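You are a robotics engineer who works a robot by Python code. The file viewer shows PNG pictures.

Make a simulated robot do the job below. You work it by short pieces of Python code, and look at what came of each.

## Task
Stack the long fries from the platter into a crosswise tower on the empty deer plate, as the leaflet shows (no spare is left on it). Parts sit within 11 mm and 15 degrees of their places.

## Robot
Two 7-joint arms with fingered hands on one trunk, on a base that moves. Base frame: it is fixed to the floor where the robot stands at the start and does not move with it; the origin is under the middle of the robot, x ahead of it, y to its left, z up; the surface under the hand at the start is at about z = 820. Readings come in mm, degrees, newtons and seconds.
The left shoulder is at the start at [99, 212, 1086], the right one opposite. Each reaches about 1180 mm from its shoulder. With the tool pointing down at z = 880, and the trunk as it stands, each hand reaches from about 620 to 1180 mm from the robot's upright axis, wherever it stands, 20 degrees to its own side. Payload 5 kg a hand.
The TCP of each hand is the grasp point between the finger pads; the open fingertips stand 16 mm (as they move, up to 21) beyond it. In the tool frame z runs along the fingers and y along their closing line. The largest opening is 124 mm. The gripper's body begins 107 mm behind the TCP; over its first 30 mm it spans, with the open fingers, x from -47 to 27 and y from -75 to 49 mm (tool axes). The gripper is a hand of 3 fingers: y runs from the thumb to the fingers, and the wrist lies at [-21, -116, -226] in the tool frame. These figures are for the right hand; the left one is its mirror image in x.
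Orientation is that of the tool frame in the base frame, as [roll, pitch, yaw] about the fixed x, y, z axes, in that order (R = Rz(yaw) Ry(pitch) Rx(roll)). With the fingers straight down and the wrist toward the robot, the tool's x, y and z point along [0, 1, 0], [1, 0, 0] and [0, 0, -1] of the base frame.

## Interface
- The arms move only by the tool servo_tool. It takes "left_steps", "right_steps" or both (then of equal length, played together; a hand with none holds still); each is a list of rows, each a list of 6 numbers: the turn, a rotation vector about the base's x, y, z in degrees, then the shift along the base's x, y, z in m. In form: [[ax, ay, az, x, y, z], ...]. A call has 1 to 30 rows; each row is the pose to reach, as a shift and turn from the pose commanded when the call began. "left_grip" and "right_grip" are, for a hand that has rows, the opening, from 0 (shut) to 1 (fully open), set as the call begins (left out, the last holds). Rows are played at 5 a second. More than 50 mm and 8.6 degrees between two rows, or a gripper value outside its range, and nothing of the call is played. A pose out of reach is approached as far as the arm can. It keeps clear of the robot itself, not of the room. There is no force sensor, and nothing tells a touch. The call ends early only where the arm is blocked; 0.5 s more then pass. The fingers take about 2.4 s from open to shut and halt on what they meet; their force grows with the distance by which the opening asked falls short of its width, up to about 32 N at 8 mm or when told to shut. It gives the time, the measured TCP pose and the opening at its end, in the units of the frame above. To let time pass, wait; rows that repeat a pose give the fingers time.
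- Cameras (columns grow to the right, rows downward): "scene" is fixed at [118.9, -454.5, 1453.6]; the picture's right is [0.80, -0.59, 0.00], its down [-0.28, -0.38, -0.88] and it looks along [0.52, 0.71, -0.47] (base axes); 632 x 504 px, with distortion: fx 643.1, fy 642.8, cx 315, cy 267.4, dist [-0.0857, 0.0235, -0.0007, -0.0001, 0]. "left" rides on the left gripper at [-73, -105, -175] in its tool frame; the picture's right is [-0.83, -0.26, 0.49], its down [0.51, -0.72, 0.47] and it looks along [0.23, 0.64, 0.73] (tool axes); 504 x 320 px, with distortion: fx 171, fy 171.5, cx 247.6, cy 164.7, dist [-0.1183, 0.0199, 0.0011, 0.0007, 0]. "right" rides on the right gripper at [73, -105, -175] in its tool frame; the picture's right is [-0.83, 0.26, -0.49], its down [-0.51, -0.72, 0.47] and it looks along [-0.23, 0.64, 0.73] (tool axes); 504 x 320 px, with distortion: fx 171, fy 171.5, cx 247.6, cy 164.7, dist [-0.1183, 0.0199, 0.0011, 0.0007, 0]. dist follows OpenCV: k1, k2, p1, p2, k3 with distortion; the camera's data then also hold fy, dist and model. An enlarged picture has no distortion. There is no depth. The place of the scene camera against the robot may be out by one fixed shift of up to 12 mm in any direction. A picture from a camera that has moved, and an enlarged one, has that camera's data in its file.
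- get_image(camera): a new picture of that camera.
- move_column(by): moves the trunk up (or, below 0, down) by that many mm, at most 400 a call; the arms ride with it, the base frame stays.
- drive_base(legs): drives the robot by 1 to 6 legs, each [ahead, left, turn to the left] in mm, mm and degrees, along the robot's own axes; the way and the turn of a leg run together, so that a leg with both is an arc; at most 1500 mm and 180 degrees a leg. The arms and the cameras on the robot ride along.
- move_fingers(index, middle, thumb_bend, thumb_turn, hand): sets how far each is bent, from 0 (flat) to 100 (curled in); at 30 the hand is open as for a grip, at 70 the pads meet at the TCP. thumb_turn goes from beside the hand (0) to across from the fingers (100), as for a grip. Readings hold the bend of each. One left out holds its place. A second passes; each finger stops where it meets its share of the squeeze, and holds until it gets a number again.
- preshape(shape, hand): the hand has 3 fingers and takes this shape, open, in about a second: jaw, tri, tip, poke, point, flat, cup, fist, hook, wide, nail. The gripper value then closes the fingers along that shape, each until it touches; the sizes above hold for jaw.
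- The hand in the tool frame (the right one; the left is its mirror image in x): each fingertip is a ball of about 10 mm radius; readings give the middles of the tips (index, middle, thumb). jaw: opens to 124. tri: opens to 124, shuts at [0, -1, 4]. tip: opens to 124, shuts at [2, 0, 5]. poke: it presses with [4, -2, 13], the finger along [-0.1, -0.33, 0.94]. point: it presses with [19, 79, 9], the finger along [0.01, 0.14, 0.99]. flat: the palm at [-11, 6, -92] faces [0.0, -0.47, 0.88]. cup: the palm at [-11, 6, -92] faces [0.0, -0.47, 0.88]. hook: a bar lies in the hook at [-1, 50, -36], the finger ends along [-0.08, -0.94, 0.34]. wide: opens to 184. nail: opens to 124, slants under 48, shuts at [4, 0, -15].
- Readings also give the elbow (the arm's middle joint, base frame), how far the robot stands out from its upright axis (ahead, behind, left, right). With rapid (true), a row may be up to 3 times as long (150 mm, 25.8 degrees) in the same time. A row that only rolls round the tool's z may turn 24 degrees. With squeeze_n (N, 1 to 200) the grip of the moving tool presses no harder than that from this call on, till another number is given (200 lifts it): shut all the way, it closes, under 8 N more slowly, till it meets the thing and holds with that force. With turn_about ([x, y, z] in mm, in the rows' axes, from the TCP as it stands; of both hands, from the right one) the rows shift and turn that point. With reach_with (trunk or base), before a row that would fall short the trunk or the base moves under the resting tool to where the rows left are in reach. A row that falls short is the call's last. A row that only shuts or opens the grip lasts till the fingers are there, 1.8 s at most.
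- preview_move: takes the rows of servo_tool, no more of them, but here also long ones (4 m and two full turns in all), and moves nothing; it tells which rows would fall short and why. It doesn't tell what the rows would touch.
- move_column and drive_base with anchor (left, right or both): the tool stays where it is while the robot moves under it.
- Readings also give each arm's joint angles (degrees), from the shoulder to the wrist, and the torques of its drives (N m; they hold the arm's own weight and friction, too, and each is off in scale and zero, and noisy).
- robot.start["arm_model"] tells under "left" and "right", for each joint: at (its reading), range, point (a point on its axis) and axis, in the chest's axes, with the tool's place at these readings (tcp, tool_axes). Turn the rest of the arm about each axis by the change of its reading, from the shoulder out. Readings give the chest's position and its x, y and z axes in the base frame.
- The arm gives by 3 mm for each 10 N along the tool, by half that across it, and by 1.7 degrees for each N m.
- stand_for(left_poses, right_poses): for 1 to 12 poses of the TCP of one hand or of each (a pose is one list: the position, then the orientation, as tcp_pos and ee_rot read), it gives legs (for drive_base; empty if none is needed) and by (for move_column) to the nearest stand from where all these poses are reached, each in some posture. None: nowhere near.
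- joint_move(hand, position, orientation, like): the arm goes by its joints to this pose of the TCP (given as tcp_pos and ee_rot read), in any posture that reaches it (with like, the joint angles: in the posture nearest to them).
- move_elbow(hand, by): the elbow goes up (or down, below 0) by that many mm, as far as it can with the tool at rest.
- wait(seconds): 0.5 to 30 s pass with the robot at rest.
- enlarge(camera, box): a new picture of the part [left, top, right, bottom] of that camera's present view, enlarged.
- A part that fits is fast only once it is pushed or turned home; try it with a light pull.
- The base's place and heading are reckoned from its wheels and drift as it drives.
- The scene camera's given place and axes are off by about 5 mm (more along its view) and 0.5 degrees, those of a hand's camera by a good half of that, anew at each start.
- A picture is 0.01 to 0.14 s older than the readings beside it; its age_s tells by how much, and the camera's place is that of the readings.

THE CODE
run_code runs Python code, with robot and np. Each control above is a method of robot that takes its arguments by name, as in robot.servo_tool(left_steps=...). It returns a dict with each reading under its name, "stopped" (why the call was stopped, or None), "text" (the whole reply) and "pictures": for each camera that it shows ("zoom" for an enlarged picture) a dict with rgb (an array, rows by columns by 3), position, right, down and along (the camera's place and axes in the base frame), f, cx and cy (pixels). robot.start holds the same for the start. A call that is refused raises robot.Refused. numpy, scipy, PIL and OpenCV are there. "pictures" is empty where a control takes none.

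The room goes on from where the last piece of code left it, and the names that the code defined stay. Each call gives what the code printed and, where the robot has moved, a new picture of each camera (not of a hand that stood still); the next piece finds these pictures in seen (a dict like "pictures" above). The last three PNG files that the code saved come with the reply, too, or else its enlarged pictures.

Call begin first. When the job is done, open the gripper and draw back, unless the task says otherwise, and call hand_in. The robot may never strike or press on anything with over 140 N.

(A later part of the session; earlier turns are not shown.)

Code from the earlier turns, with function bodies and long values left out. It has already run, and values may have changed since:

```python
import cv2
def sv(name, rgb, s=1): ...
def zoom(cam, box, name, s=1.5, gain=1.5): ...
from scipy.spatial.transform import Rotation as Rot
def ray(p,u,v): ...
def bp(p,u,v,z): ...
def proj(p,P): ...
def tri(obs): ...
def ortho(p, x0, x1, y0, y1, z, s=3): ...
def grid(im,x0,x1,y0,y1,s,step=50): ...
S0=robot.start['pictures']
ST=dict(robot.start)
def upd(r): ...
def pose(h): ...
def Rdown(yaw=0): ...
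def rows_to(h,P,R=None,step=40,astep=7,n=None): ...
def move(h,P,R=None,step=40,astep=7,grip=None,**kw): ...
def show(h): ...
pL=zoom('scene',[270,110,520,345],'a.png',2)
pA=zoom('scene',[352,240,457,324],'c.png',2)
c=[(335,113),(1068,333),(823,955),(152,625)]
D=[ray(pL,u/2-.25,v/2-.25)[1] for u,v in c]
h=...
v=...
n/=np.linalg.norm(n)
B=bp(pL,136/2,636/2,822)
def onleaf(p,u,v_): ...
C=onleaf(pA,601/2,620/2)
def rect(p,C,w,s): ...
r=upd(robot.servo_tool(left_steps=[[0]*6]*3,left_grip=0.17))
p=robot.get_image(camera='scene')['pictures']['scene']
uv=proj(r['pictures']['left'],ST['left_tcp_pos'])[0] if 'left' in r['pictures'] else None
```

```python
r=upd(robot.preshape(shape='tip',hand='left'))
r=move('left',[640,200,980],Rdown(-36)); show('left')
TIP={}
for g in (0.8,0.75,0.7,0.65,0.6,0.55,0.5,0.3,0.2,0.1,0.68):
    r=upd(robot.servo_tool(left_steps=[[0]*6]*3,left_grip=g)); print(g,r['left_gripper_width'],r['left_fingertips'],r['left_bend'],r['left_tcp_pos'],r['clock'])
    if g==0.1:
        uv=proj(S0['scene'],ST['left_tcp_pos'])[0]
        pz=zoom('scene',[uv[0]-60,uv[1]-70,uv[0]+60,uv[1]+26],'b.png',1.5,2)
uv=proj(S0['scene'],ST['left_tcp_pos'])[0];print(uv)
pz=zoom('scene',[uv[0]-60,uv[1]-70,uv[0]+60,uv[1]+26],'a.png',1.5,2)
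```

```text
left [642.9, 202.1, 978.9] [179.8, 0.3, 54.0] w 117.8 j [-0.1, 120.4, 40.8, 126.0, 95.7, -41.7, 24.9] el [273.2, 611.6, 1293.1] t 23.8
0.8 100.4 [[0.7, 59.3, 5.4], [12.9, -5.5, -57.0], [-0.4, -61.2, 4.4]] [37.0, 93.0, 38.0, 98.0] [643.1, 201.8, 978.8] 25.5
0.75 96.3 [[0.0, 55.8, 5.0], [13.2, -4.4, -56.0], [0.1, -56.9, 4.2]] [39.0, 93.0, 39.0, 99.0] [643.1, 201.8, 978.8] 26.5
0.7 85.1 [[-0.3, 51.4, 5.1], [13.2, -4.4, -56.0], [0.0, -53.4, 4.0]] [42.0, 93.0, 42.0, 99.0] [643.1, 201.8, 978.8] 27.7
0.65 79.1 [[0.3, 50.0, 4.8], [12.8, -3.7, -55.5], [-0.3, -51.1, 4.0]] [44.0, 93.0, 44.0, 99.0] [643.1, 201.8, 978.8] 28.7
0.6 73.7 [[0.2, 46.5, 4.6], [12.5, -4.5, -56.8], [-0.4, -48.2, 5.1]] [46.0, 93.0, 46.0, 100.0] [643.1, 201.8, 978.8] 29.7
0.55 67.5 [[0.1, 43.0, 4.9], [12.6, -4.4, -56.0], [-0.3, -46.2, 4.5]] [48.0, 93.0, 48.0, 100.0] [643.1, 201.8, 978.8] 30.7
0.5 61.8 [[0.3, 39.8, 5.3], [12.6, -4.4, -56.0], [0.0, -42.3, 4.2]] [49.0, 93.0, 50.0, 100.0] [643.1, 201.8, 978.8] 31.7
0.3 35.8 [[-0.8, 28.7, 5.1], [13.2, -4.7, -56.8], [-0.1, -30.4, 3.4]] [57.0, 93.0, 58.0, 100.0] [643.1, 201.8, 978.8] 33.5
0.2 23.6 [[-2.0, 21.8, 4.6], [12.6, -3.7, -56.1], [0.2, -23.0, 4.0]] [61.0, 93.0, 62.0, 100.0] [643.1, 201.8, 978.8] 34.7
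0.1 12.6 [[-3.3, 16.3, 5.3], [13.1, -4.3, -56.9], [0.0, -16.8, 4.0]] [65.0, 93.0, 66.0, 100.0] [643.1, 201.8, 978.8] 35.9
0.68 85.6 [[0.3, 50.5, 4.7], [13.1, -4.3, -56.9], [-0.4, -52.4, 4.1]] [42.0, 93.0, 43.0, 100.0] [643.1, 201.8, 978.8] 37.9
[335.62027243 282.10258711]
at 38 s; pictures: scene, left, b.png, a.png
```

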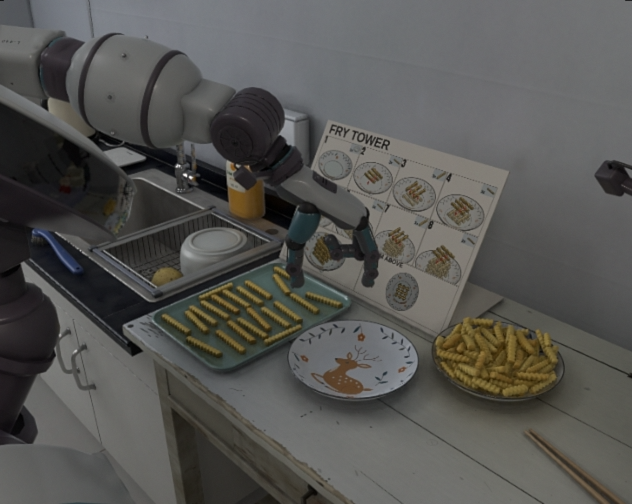

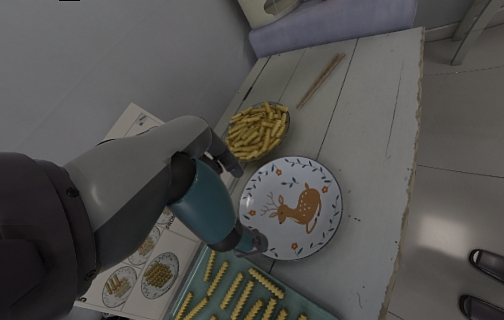

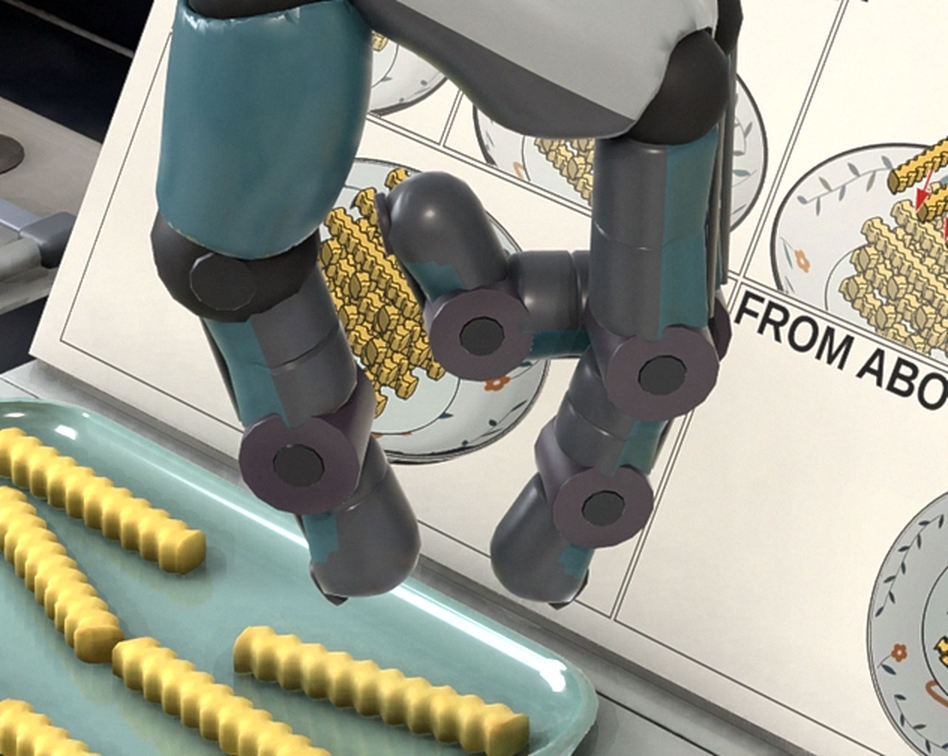

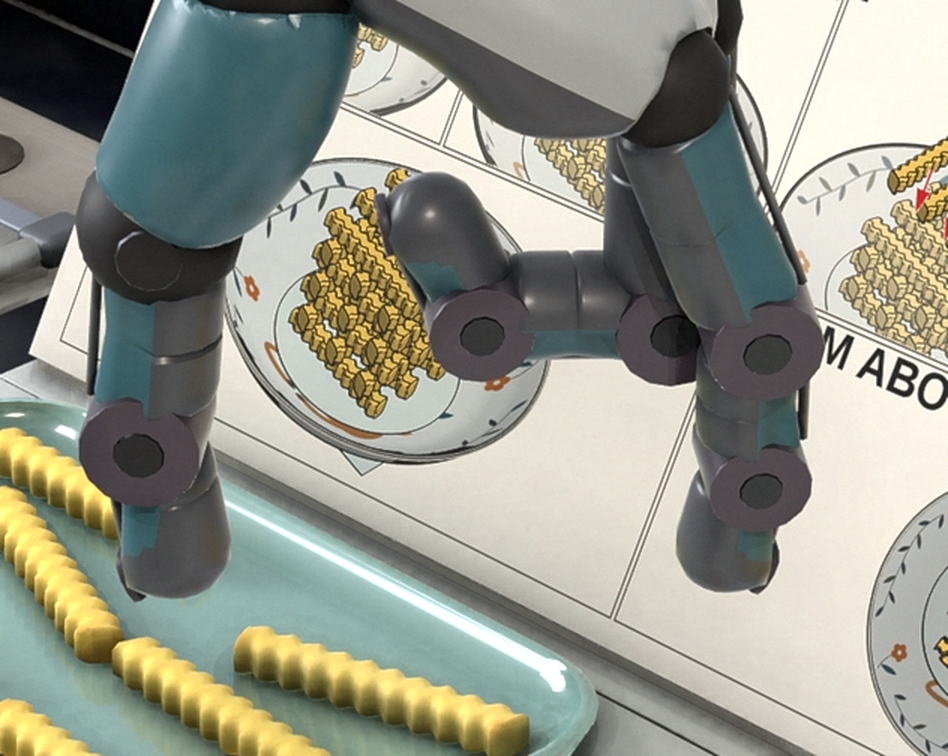

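```python
def prev(h,P,R):
    t=robot.preview_move(**{h+'_steps':rows_to(h,P,R)})['text']; return t.split('\n')[0] if t.startswith('every') else t
for P,y in [((655,165,845),8),((655,165,845),-82),((630,165,845),-82),((655,140,845),8),((655,165,930),8),((655,165,930),-82),((490,440,840),-82),((490,350,840),-82),((745,460,840),-82),((745,350,840),-70),((620,305,840),0),((600,500,840),8)]:
    print(P,y,prev('left',P,Rdown(y)))
```

```text
(655, 165, 845) 8 every row is in reach
(655, 165, 845) -82 every row is in reach
(630, 165, 845) -82 every row is in reach
(655, 140, 845) 8 every row is in reach
(655, 165, 930) 8 every row is in reach
(655, 165, 930) -82 every row is in reach
(490, 440, 840) -82 every row is in reach
(490, 350, 840) -82 every row is in reach
(745, 460, 840) -82 every row is in reach
(745, 350, 840) -70 every row is in reach
(620, 305, 840) 0 every row is in reach
(600, 500, 840) 8 every row is in reach
at 38 s; pictures: scene
```

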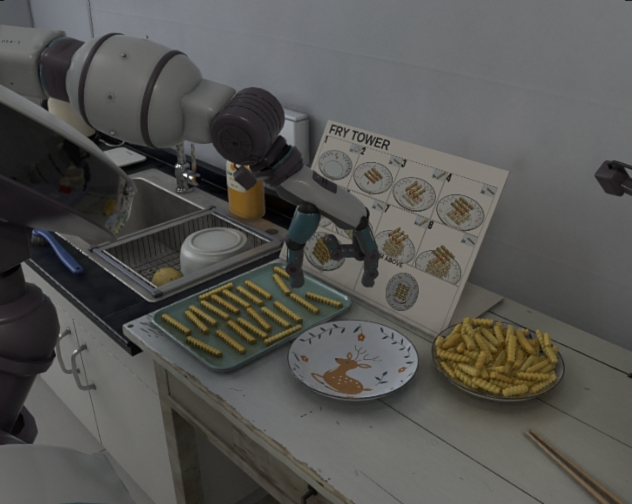

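```python
SZ={'scene':(632,504),'left':(504,320),'right':(504,320)}
def zat(cam,pts,margin=4,maxz=6):
    p=robot.get_image(camera=cam)['pictures'][cam]
    uv=proj(p,pts); lo=uv.min(0)-margin; hi=uv.max(0)+margin
    W,H=SZ[cam]; c=(lo+hi)/2; sz=hi-lo
    k=max(sz[0]/W,sz[1]/H,1/maxz); k=min(k,1); sz=np.array([W,H])*k
    lo=np.clip(c-sz/2,0,np.array([W,H])-sz); hi=lo+sz
    z=robot.enlarge(camera=cam,box=[int(round(x)) for x in (*lo,*hi)])['pictures']['zoom']
    z=dict(z); z['cam']=cam
    if cam!='scene':
        z['tcp'],z['R']=pose(cam)
    return z
def circ(C,r,n=12): 
    a=np.linspace(0,2*np.pi,n,endpoint=False); return np.array(C,float)+r*np.stack([np.cos(a),np.sin(a),0*a],-1)
CAL=[]
PC=np.array([655,160,835.])
for P,y in [((640,250,940),8),((640,250,1020),8),((700,240,930),-36),((740,220,950),-82),((740,170,1000),-82),((720,260,930),-60),((600,260,930),20),((660,300,940),0)]:
    move('left',P,Rdown(y)); upd(robot.wait(seconds=0.5)); show('left')
    CAL.append(zat('left',circ(PC,80)))
def sheet(ims,nc,name,s=1,gain=1.3):
    H=max(i.shape[0] for i in ims);W=max(i.shape[1] for i in ims);nr=-(-len(ims)//nc)
    o=np.zeros((nr*H,nc*W,3),np.uint8)
    for k,i in enumerate(ims): o[k//nc*H:k//nc*H+i.shape[0],k%nc*W:k%nc*W+i.shape[1]]=np.clip(i*float(gain),0,255)
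    sv(name,o,s)
sheet([c['rgb'] for c in CAL],3,'a.png')
```

```text
left [639.0, 248.6, 941.3] [179.9, 0.1, 97.7] w 85.6 j [0.9, 123.7, 35.7, 133.4, 67.9, -59.9, 85.7] el [276.9, 595.8, 1314.1] t 40.2
left [638.3, 249.7, 1017.9] [-179.8, -0.1, 98.3] w 85.4 j [7.5, 124.1, 39.0, 130.5, 79.6, -63.6, 78.1] el [255.3, 596.1, 1338.3] t 41.6
left [701.2, 241.5, 930.3] [180.0, -0.2, 54.4] w 85.4 j [-8.0, 121.1, 40.3, 117.6, 96.1, -37.5, 16.7] el [299.9, 608.2, 1271.5] t 44.0
left [741.4, 218.6, 950.6] [179.8, 0.1, 7.6] w 85.4 j [-27.5, 126.2, 61.8, 96.5, 134.9, -58.1, -55.1] el [381.4, 576.9, 1223.9] t 46.5
left [737.3, 168.2, 999.5] [-180.0, -0.3, 8.2] w 85.4 j [-24.0, 130.2, 62.9, 97.3, 135.5, -57.8, -48.9] el [392.3, 554.0, 1252.8] t 47.8
left [720.9, 262.3, 933.0] [-179.7, 0.3, 29.7] w 85.4 j [-19.1, 119.2, 51.9, 106.0, 122.6, -46.5, -30.6] el [318.3, 615.0, 1230.6] t 49.6
left [600.4, 259.0, 926.4] [-180.0, 0.1, 110.0] w 85.4 j [-0.8, 121.7, 38.2, 138.9, 65.8, -71.3, 99.3] el [282.3, 606.8, 1298.9] t 52.8
left [658.8, 301.1, 941.6] [-179.9, -0.1, 90.3] w 85.4 j [1.1, 115.0, 35.5, 128.5, 70.7, -56.3, 65.9] el [245.9, 635.6, 1265.5] t 54.6
at 55 s; pictures: scene, left, a.png
```

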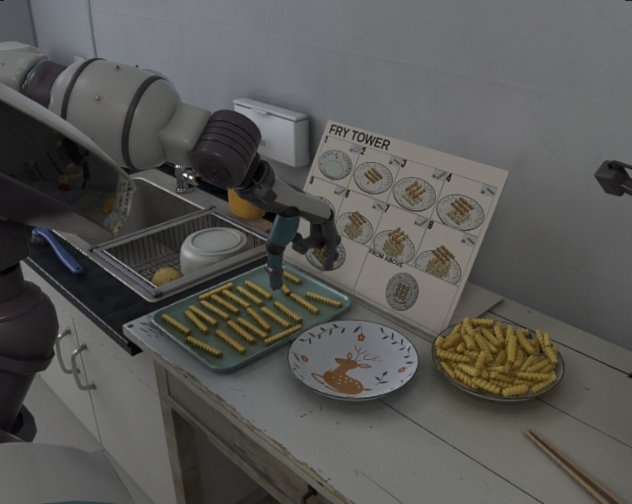

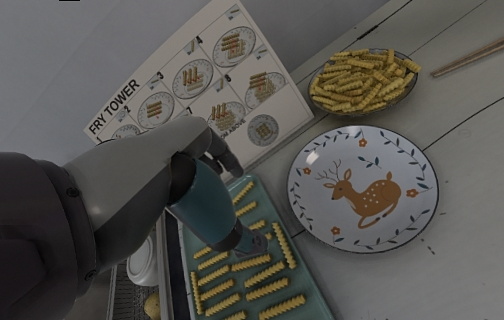

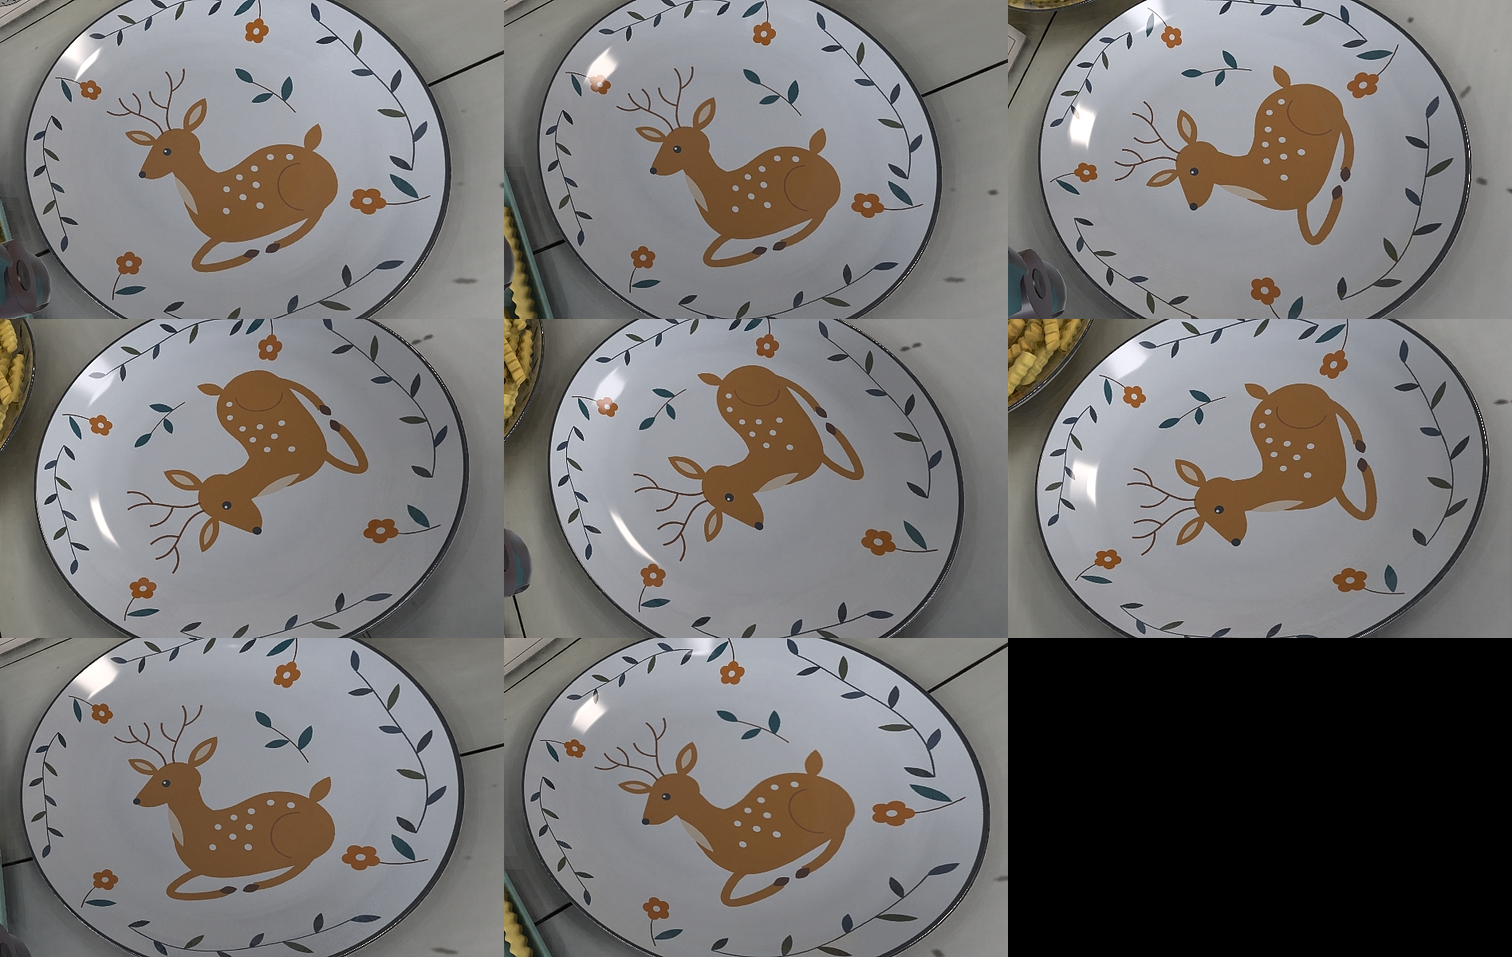

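```python
from scipy import ndimage as ndi
from scipy.optimize import least_squares
def holes(p):
    im=np.asarray(p['rgb']).astype(float)
    o=(im[...,0]-im[...,2])/(im.sum(-1)+30)
    m=o>0.09
    hl=ndi.binary_fill_holes(m)&~m
    lab,n=ndi.label(hl); out=[]
    for i in range(1,n+1):
        mm=lab==i; a=mm.sum()
        if 4<a<200:
            md=ndi.binary_dilation(mm,iterations=1)
            w=np.clip(0.2-o,0,None)*md
            if im[mm].mean()<im[m].mean()*1.15: continue
            cy,cx=ndi.center_of_mass(w); out.append((cx,cy))
    return out
sc=zat('scene',circ(PC,85))
views=CAL+[sc]
H=[holes(p) for p in views]; print([len(x) for x in H])
ref=np.array([bp(views[0],u,v,828) for u,v in H[0]]); print(ref.round(1))
for p,hh in zip(views,H):
    Q=np.array([bp(p,u,v,828) for u,v in hh]); print(np.median(Q,0).round(1))
print({k:v for k,v in CAL[0].items() if k!='rgb'})
```

```text
[15, 14, 15, 15, 14, 15, 15, 15, 13]
[[710.5 108.7 828. ]
 [716.9 217.2 828. ]
 [672.9 161.7 828. ]
 [671.5 196.4 828. ]
 [635.5 136.2 828. ]
 [632.4 127.7 828. ]
 [632.3 146.  828. ]
 [630.3 154.8 828. ]
 [624.  149.  828. ]
 [626.3 163.5 828. ]
 [619.9 157.6 828. ]
 [601.8 107.7 828. ]
 [613.5 151.9 828. ]
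 [615.6 168.3 828. ]
 [603.9 227.1 828. ]]
[630.3 154.8 828. ]
[628.5 153.2 828. ]
[633.5 154.  828. ]
[632.7 151.7 828. ]
[630.5 154.3 828. ]
[633.1 152.6 828. ]
[631.8 155.  828. ]
[631.4 156.2 828. ]
[634.6 160.3 828. ]
{'position': array([ 542.4,  162.2, 1117.9]), 'right': array([-0.1466, -0.859 , -0.4904]), 'down': array([-0.7833,  0.4036, -0.4728]), 'along': array([ 0.6041,  0.3148, -0.7321]), 'f': 482.4, 'cx': -9.8, 'cy': 57.2, 'age_s': 0.032, 'cam': 'left', 'tcp': array([639. , 248.6, 941.3]), 'R': Rotation.from_matrix(array([[-0.13398598,  0.99098128,  0.00196344],
                            [ 0.99098169,  0.133989  , -0.00149574],
                            [-0.00174533,  0.00174533, -0.99999695]]))}
at 55 s; pictures: 094_zoom.png
```

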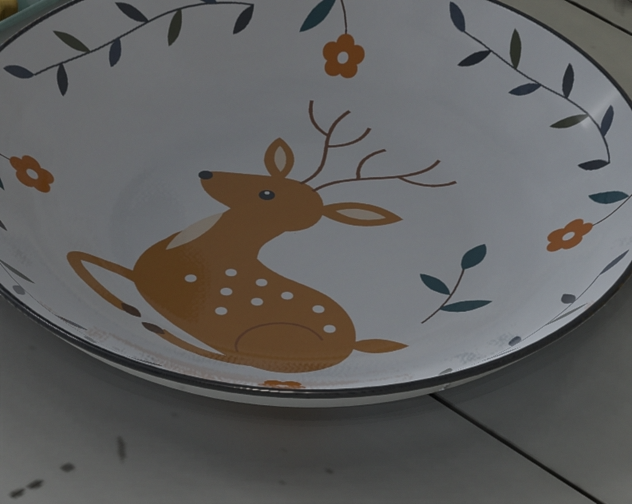

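```python
for p in CAL:
    print(p['R'].inv().apply(p['position']-p['tcp']).round(1), p['R'].inv().apply(p['along']).round(4))
def corr(p,x):
    # x: shift (camera axes, mm), rotvec (camera axes, deg)
    A=np.stack([p['right'],p['down'],p['along']],1)
    U,_,Vt=np.linalg.svd(A);A=U@Vt
    q=dict(p); q['position']=np.array(p['position'])+A@x[:3]
    A2=A@Rot.from_rotvec(x[3:6],degrees=True).as_matrix()
    q['right'],q['down'],q['along']=A2[:,0],A2[:,1],A2[:,2]
    return q
refp=np.delete(ref,[2,3],0)
isfl=np.array([np.linalg.norm(q[:2]-[657,162])>65 for q in refp])
OBS=[]
for vi,(p,hh) in enumerate(zip(views,H)):
    Q=np.array([bp(p,u,v,828) for u,v in hh])
    # shift from spot cluster
    sp=Q[np.linalg.norm(Q[:,:2]-[627,152],axis=1)<32]
    sh=sp.mean(0)-refp[~isfl].mean(0)
    for j,q in enumerate(refp):
        d=np.linalg.norm(Q-sh-q,axis=1);k=d.argmin()
        if d[k]<(18 if isfl[j] else 4): OBS.append((vi,j,*hh[k]))
print(len(OBS))
def res(x):
    cl,cs=x[:6],x[6:12]; pts=x[12:12+3*len(refp)].reshape(-1,3); pv=x[12+3*len(refp):].reshape(-1,6)
    V=[corr(corr(p,cl),pv[i]) for i,p in enumerate(views[:-1])]+[corr(views[-1],cs)]
    r=[(proj(V[vi],pts[j])[0]-[u,v])/0.3 for vi,j,u,v in OBS]
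    return np.concatenate([np.ravel(r),cl/np.array([3,3,3,.3,.3,.3]),cs/np.array([8,8,10,.5,.5,.5]),(pv/np.array([.4,.4,.4,.07,.07,.07])).ravel()])
x0=np.concatenate([np.zeros(12),refp.ravel(),np.zeros(6*len(CAL))])
sol=least_squares(res,x0,loss='soft_l1')
x=sol.x; print('cl',x[:6].round(2),'cs',x[6:12].round(2)); PTS=x[12:12+3*len(refp)].reshape(-1,3);print(PTS.round(1)); print(x[12+3*len(refp):].reshape(-1,6).round(2))
print(np.sqrt(np.mean(sol.fun[:2*len(OBS)]**2))*.3)
cov=np.linalg.inv(sol.jac.T@sol.jac); print(np.sqrt(np.diag(cov))[:18].round(2))
```

```text
[ -73.  -107.  -176.7] [0.2323 0.6396 0.7328]
[ -73.7 -105.8 -176.9] [0.2332 0.6396 0.7325]
[ -73.4 -103.7 -177.1] [0.2304 0.6408 0.7324]
[ -74.3 -105.1 -175.8] [0.2315 0.6426 0.7304]
[ -72.3 -105.8 -176.7] [0.2299 0.6408 0.7325]
[ -74.2 -104.8 -176.8] [0.2332 0.6408 0.7313]
[ -72.7 -105.7 -179.1] [0.2304 0.6424 0.7309]
[ -71.6 -105.9 -176. ] [0.2316 0.6421 0.7309]
114
cl [ 2.19 -0.91 -1.27  0.02 -0.06 -0.  ] cs [ 0.66  0.42  7.4  -0.27  0.13  0.3 ]
[[705.5 108.5 838. ]
 [711.6 213.5 838.1]
 [635.7 134.2 829.4]
 [632.6 125.8 829.3]
 [632.5 144.  829.4]
 [630.5 152.8 829.4]
 [624.2 147.  829.3]
 [626.5 161.4 829.4]
 [620.1 155.6 829.4]
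 [600.4 107.4 837.9]
 [613.7 149.8 829.4]
 [615.9 166.2 829.4]
 [602.2 222.9 838. ]]
[[-0.2  -0.24  0.23  0.03 -0.07 -0.02]
 [-0.25 -0.1   0.06  0.03 -0.04  0.02]
 [ 0.09  0.16 -0.97 -0.02  0.06  0.01]
 [-0.02  0.11 -0.1  -0.05 -0.   -0.01]
 [-0.16 -0.18  0.19  0.03 -0.05 -0.01]
 [ 0.09  0.12  0.06  0.01  0.03  0.06]
 [ 0.09  0.56  0.08 -0.15 -0.01 -0.02]
 [ 0.61 -0.31 -0.13  0.04  0.1  -0.02]]
0.0340411044278086
[1.77 1.75 2.49 0.15 0.16 0.19 3.78 4.33 5.27 0.2  0.21 0.21 0.54 0.59
 3.7  0.49 0.47 3.72]
at 55 s; pictures: none, as the robot has not moved
```

```python
CL=x[:6].copy(); CS=x[6:12].copy()
Lf=np.array([[721,324],[331,252],[677,722],[247,662]],float)-[486,497]
W=PTS[[0,1,9,12]]
zl=(-Lf[:,1])+1j*(-Lf[:,0]); zw=W[:,0]+1j*W[:,1]
A=np.stack([zl,np.ones(4)],1); s,*_=np.linalg.lstsq(A,zw,rcond=None)
print('scale',abs(s[0]),'rot',np.degrees(np.angle(s[0])),'centre',s[1],'res',np.abs(A@s-zw))
print('plate dia',765*abs(s[0]),'fry',287*abs(s[0]),'pitch',99*abs(s[0]))
def Z(cam,pts,margin=4,maxz=6):
    z=zat(cam,pts,margin,maxz)
    return corr(z,{'left':CL,'scene':CS,'right':CR}[cam])
CR=np.zeros(6)
def box(x0,x1,y0,y1,z): return np.array([[x0,y0,z],[x0,y1,z],[x1,y0,z],[x1,y1,z]],float)
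move('left',[700,440,1010],Rdown(-10)); upd(robot.wait(seconds=0.5)); show('left')
va=Z('left',box(470,630,290,520,830)); vb=Z('left',box(620,780,290,520,830))
sheet([va['rgb'],vb['rgb']],2,'a.png',1.5)
```

```text
scale 0.2641196895312179 rot 6.927163046329935 centre (652.8282242687569+164.956798844746j) res [0.39119164 0.50978958 0.54605785 0.62633115]
plate dia 202.0515624913817 fry 75.80235089545954 pitch 26.147849263590572
left [698.7, 440.5, 1011.0] [179.7, -0.1, 79.8] w 85.4 j [9.5, 104.9, 34.3, 111.7, 91.1, -56.7, 23.2] el [184.1, 670.4, 1210.9] t 56.5
at 56 s; pictures: scene, left, a.png
```

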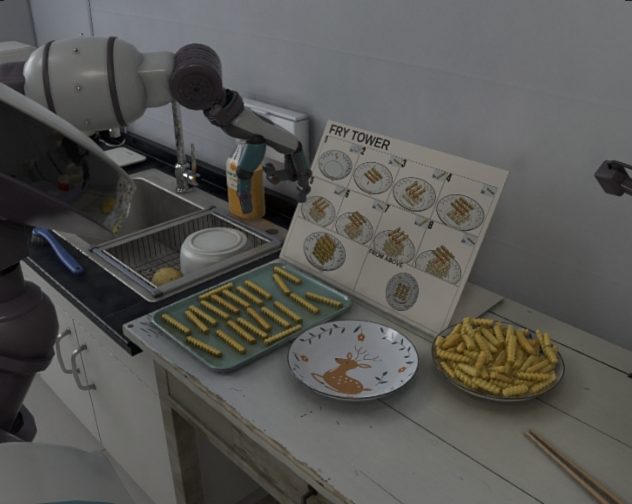

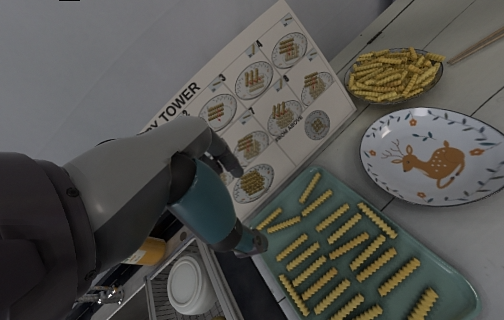

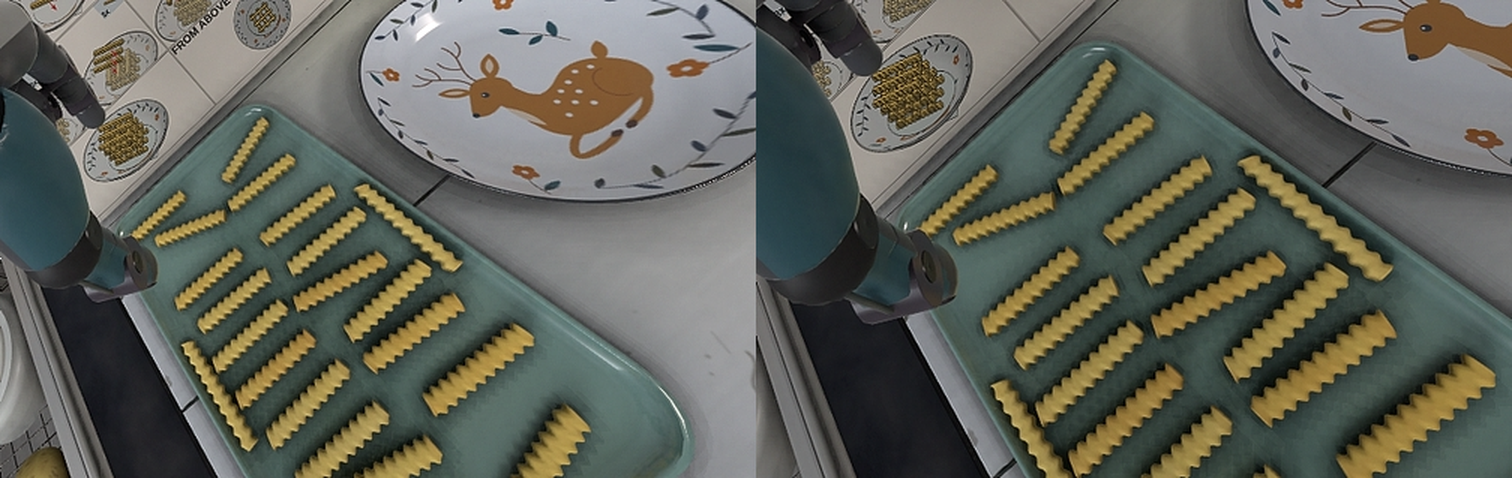

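```python
TC=np.array([652.8,165.0]); TA=6.9
move('left',[620,530,1000],Rdown(-5)); upd(robot.wait(seconds=0.5)); show('left')
v1=Z('left',box(470,780,290,520,830))
v1a=Z('left',box(480,600,300,510,830));v1b=Z('left',box(580,680,300,510,830));v1c=Z('left',box(670,780,300,510,830))
sa=Z('scene',box(470,630,290,520,830)); sb=Z('scene',box(620,780,290,520,830))
def mosaic(ps,x0,x1,y0,y1,z,s):
    out=None
    for p in ps:
        im=ortho(p,x0,x1,y0,y1,z,s)
        q=dict(p);q['rgb']=np.full_like(p['rgb'],255); m=ortho(q,x0,x1,y0,y1,z,s)[...,0]>250
        if out is None: out=im
        else: out[m]=im[m]
    return out
B=(450,800,270,540)
o1=mosaic([v1,v1a,v1b,v1c],*B,833,3); o2=mosaic([sa,sb],*B,833,3)
sheet([grid(o1,*B,3),grid(o2,*B,3)],2,'a.png',1,1.4)
```

```text
left [619.7, 531.8, 998.4] [-179.9, 0.0, 84.9] w 85.4 j [15.9, 84.3, 40.5, 115.2, 82.9, -75.6, 17.2] el [115.9, 692.7, 1060.8] t 58.1
at 58 s; pictures: scene, left, a.png
```

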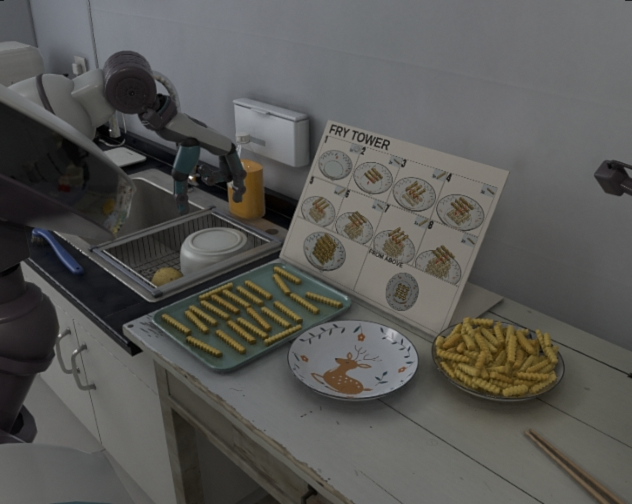

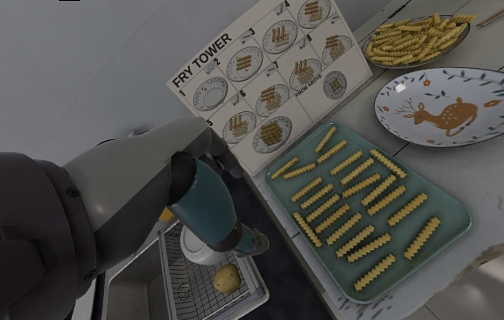

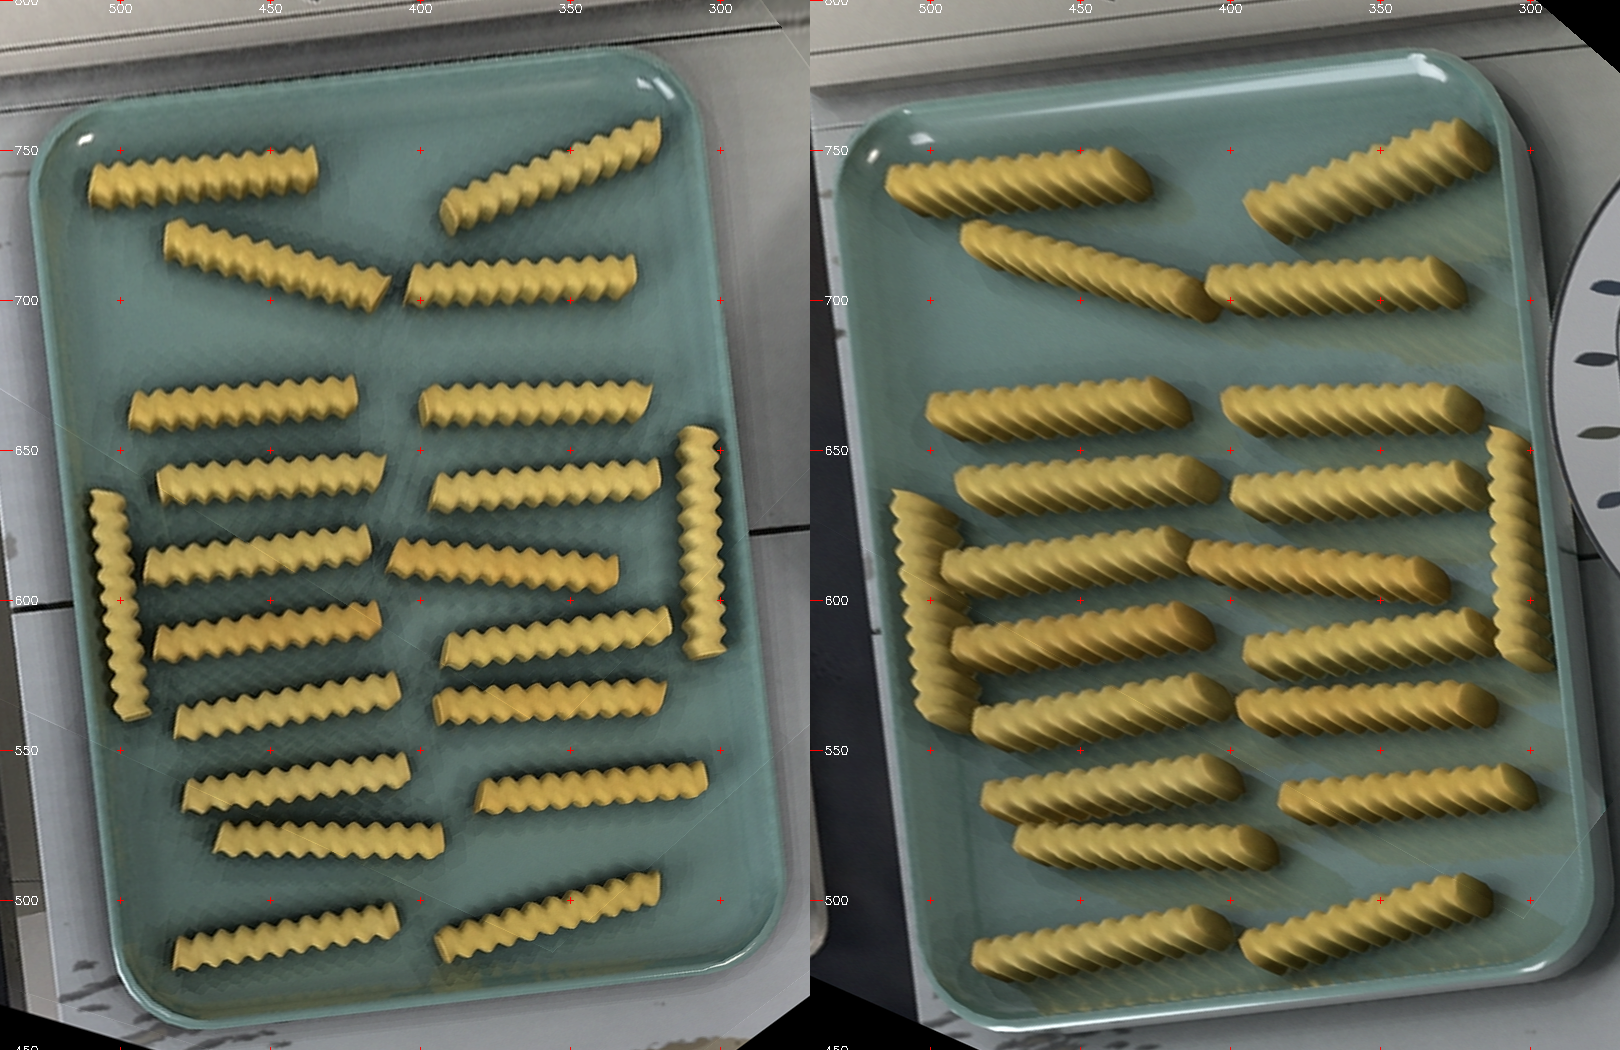

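```python
move('left',[560,430,930],Rdown(-30)); upd(robot.wait(seconds=0.5)); show('left')
w1=Z('left',box(480,545,300,395,830)); 
w2=Z('scene',box(480,545,300,395,830));
w3=Z('left',box(570,680,290,330,830)); w4=Z('scene',box(570,680,290,330,830))
sv('a.png',np.clip(w2['rgb']*1.6,0,255),2); sheet([w1['rgb'],w3['rgb']],1,'b.png',2,1.5); sv('c.png',np.clip(w4['rgb']*1.6,0,255),2)
```

```text
left [561.5, 425.9, 930.6] [-179.9, -0.1, 60.3] w 85.4 j [14.7, 77.7, 36.9, 126.7, 89.3, -72.4, 0.9] el [95.9, 683.2, 1011.7] t 59.9
at 60 s; pictures: scene, left, a.png, b.png, c.png
```

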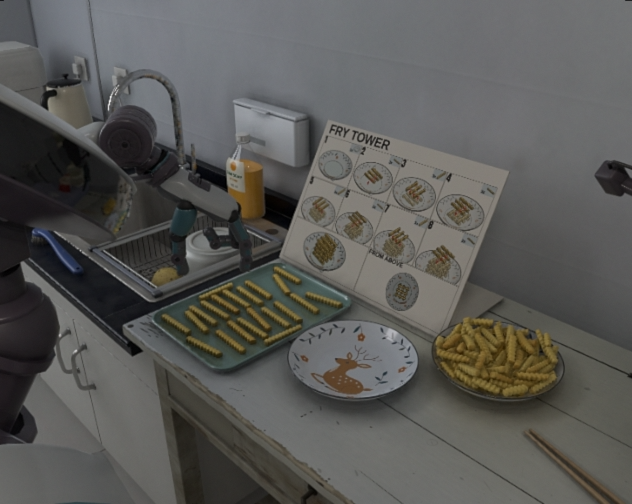

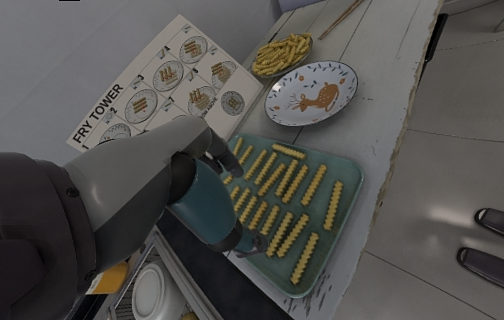

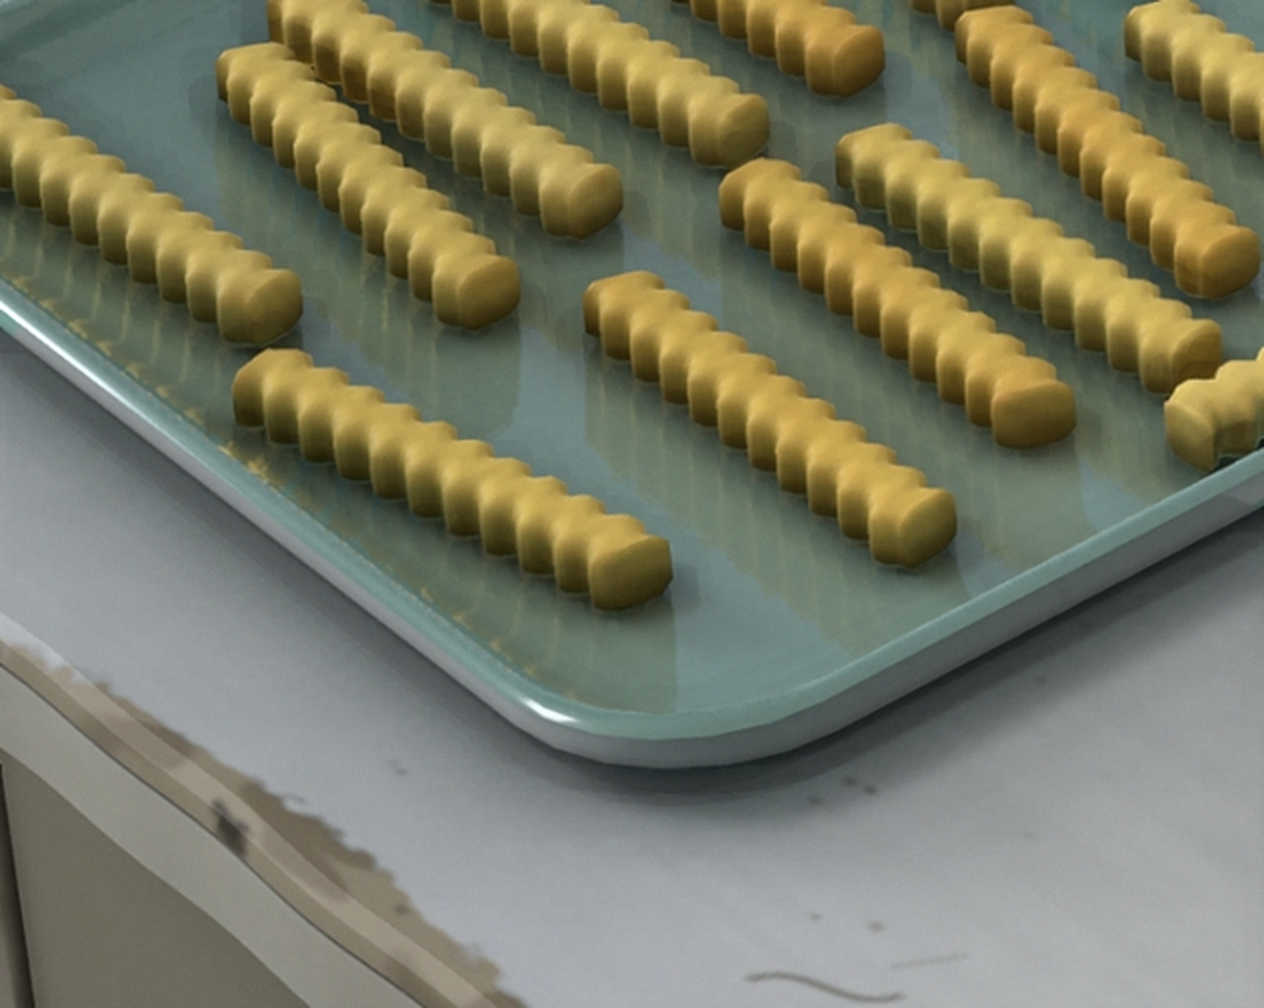

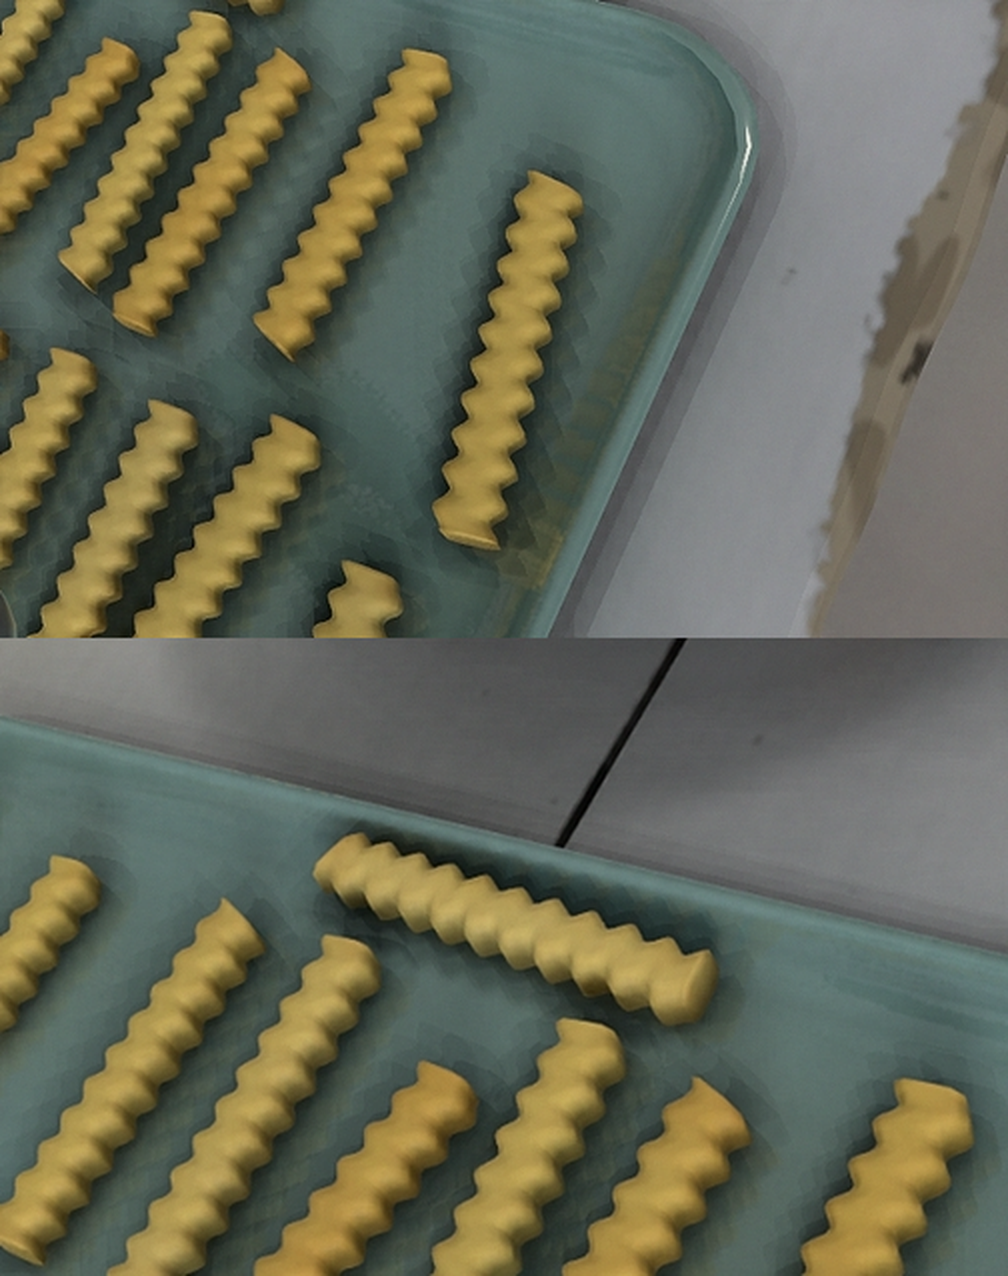

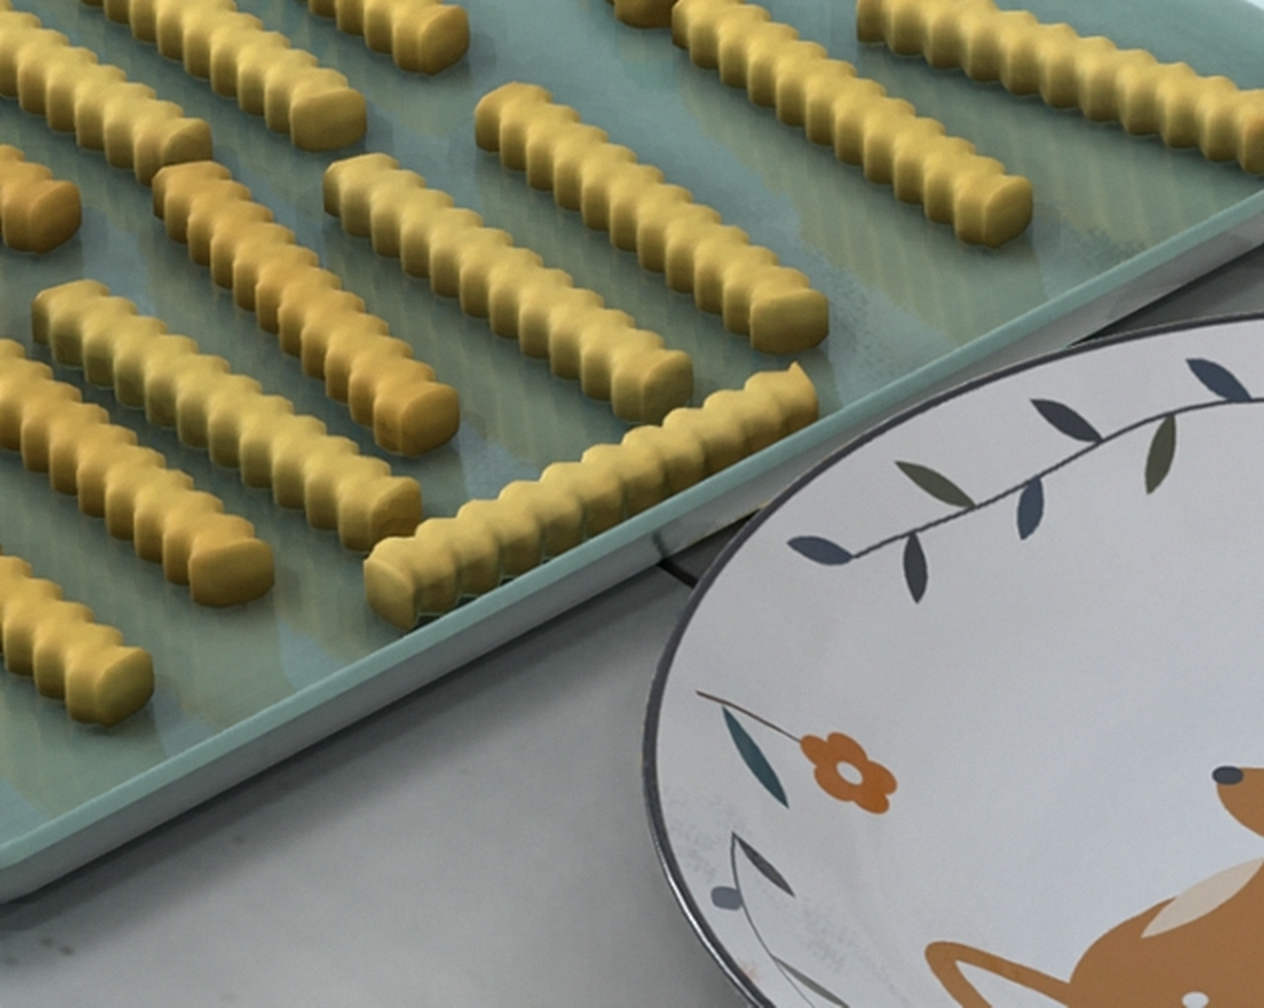

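```python
def ymask(im):
    im=im.astype(float); R_,G,Bc=im[...,0],im[...,1],im[...,2]
    return ((R_-Bc)/(R_+G+Bc+10)>0.17)&(R_>=G*1.0)&(R_>30)
def blobs(p,B,z,s=4,amin=500):
    im=ortho(p,*B,z,s); m=ndi.binary_opening(ymask(im),iterations=2); m=ndi.binary_fill_holes(m)
    lab,n=ndi.label(m); out=[]
    for i in range(1,n+1):
        r_,c_=np.nonzero(lab==i); a=len(r_)/s/s
        if a<amin: continue
        P=np.stack([B[1]-(r_+.5)/s,B[3]-(c_+.5)/s],-1); c=P.mean(0)
        w,V=np.linalg.eigh(np.cov((P-c).T)); d=V[:,1]; 
        ang=np.degrees(np.arctan2(d[1],d[0])); ang=(ang+135)%180-135
        t=(P-c)@d
        out.append(dict(c=c,ang=ang,L=np.sqrt(12*w[1]),W=np.sqrt(12*w[0]),a=a))
    return out
def pb(bs): 
    for b in bs: print(b['c'].round(1),'ang %.1f L %.1f W %.1f'%(b['ang'],b['L'],b['W']))
B=(450,800,270,540)
for nm,c in (('R1',(495,357)),('R2',(538,342)),('R3',(566,357)),('R8',(706,366)),('R9',(742,356)),('L1',(488,444)),('L10',(741,472)),('L8',(665,458))):
    ob=[];ws=[]
    for p in (v1,v1a,v1b,v1c,va,vb,sa,sb,w1,w2):
        for b in blobs(p,(c[0]-30,c[0]+30,c[1]-50,c[1]+50),829):
            if np.linalg.norm(b['c']-c)<5 and 72<b['L']<86 and b['W']<22:
                ob.append((p,*proj(p,[*b['c'],829])[0])); 
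                dd=np.array([*b['c'],829])-p['position']; ws.append((round(b['W'],1),round(np.degrees(np.arctan2(dd[0],-dd[2]))),round(b['L'],1)))
    if len(ob)>1:
        P,e=tri(ob); print(nm,P.round(1),e,[tuple(map(float,w)) for w in ws])
```

```text
R1 [494.1 356.1 831.6] [0.9, 0.8, 0.9, 1.6, 0.7] [(10.4, -2.0, 76.1), (10.6, -2.0, 76.5), (14.3, 31.0, 83.1), (10.7, 13.0, 76.6), (14.7, 31.0, 81.8)]
R2 [536.7 341.5 831.3] [1.3, 1.1, 1.0, 1.2, 1.4, 1.2, 2.2, 1.4, 1.2] [(10.9, 5.0, 75.8), (10.9, 5.0, 76.3), (10.9, 5.0, 76.6), (10.5, -7.0, 75.1), (10.5, -7.0, 74.5), (14.5, 34.0, 81.8), (14.4, 34.0, 73.7), (11.9, 21.0, 76.1), (14.7, 34.0, 82.1)]
R3 [565.3 356.  832.4] [1.5, 1.4, 1.2, 1.0, 1.2, 0.8, 0.8, 1.1, 0.8] [(11.0, 10.0, 75.8), (11.2, 10.0, 76.1), (11.1, 10.0, 76.3), (10.3, -2.0, 74.8), (10.4, -2.0, 75.4), (14.9, 36.0, 85.4), (14.9, 36.0, 85.5), (12.7, 26.0, 75.8), (15.0, 36.0, 85.4)]
R8 [705.3 366.  833.6] [1.1, 0.7, 0.6, 1.2, 1.2] [(11.6, 30.0, 73.1), (12.1, 30.0, 74.7), (12.4, 30.0, 75.2), (10.8, 20.0, 73.1), (11.1, 20.0, 74.1)]
R9 [741.4 355.4 831.5] [1.4, 0.9, 0.9, 1.3, 0.2] [(10.0, 34.0, 75.2), (11.4, 34.0, 76.8), (10.1, 25.0, 73.2), (10.2, 24.0, 74.6), (18.0, 45.0, 79.3)]
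L1 [488.  443.7 828.5] [0.5, 0.6, 1.1] [(9.5, -3.0, 73.9), (9.7, -3.0, 74.7), (14.1, 30.0, 73.3)]
L10 [740.9 472.1 832.1] [0.7, 0.2, 0.1, 0.9] [(12.4, 34.0, 73.4), (12.9, 34.0, 75.0), (13.1, 34.0, 75.3), (16.7, 45.0, 82.8)]
L8 [664.9 458.6 831.9] [1.2, 0.9, 0.7, 0.7, 1.0, 1.4, 0.6, 0.7] [(11.8, 25.0, 73.2), (11.9, 25.0, 74.5), (11.9, 25.0, 75.0), (12.1, 25.0, 75.4), (10.8, 13.0, 74.1), (10.9, 13.0, 75.6), (16.0, 41.0, 83.1), (16.1, 41.0, 83.1)]
at 60 s; pictures: none, as the robot has not moved
```

```python
def camtool(p):
    t,R=pose('left'); return R.inv().apply(p['position']-t).round(1)
for i in range(3):
    r=upd(robot.wait(seconds=0.5)); g=robot.get_image(camera='left'); print(r['left_tcp_pos'],r['left_ee_rot'],g['pictures']['left']['position'],camtool(g['pictures']['left']),r['left_fingertips'])
print(g.keys())
move('left',[640,260,980],Rdown(0))
for i in range(3):
    print(ST['left_tcp_pos'],ST['left_ee_rot'],end=' ')
    g=robot.get_image(camera='left'); print(g['pictures']['left']['position'],camtool(g['pictures']['left']));r=upd(robot.wait(seconds=0.5))
CAL2=[]
for P,y,tx,ty in [((660,260,980),0,0,20),((620,260,970),0,0,-20),((640,270,980),0,20,0),((640,230,980),0,-20,0),((700,220,980),-50,-15,20)]:
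    R=Rot.from_euler('xy',[tx,ty],degrees=True)*Rdown(y)
    print(prev('left',P,R))
```

```text
[561.6, 425.9, 930.7] [-179.9, -0.1, 60.3] [ 434.3  414.7 1106.5] [ -72.5 -105.3 -175.7] [[0.3, 50.5, 4.7], [13.1, -4.3, -56.9], [-0.4, -52.4, 4.1]]
[561.6, 425.9, 930.7] [-179.9, -0.1, 60.3] [ 434.3  414.7 1106.5] [ -72.5 -105.3 -175.7] [[0.3, 50.5, 4.7], [13.1, -4.3, -56.9], [-0.4, -52.4, 4.1]]
[561.6, 425.9, 930.7] [-179.9, -0.1, 60.3] [ 434.3  414.7 1106.5] [ -72.5 -105.3 -175.7] [[0.3, 50.5, 4.7], [13.1, -4.3, -56.9], [-0.4, -52.4, 4.1]]
dict_keys(['stopped', 'text', 'taken', 'pictures'])
[641.3, 262.2, 981.3] [179.8, 0.3, 89.7] [ 534.   189.6 1157.4] [ -74.1 -106.3 -176.1]
[641.4, 261.9, 981.3] [179.8, 0.3, 89.7] [ 534.2  189.3 1157.4] [ -74.1 -106.2 -176.1]
[641.5, 261.9, 981.2] [179.8, 0.3, 89.7] [ 534.2  189.2 1157.3] [ -74.2 -106.3 -176.1]
every row is in reach
every row is in reach
every row is in reach
every row is in reach
every row is in reach
at 65 s; pictures: scene, left
```

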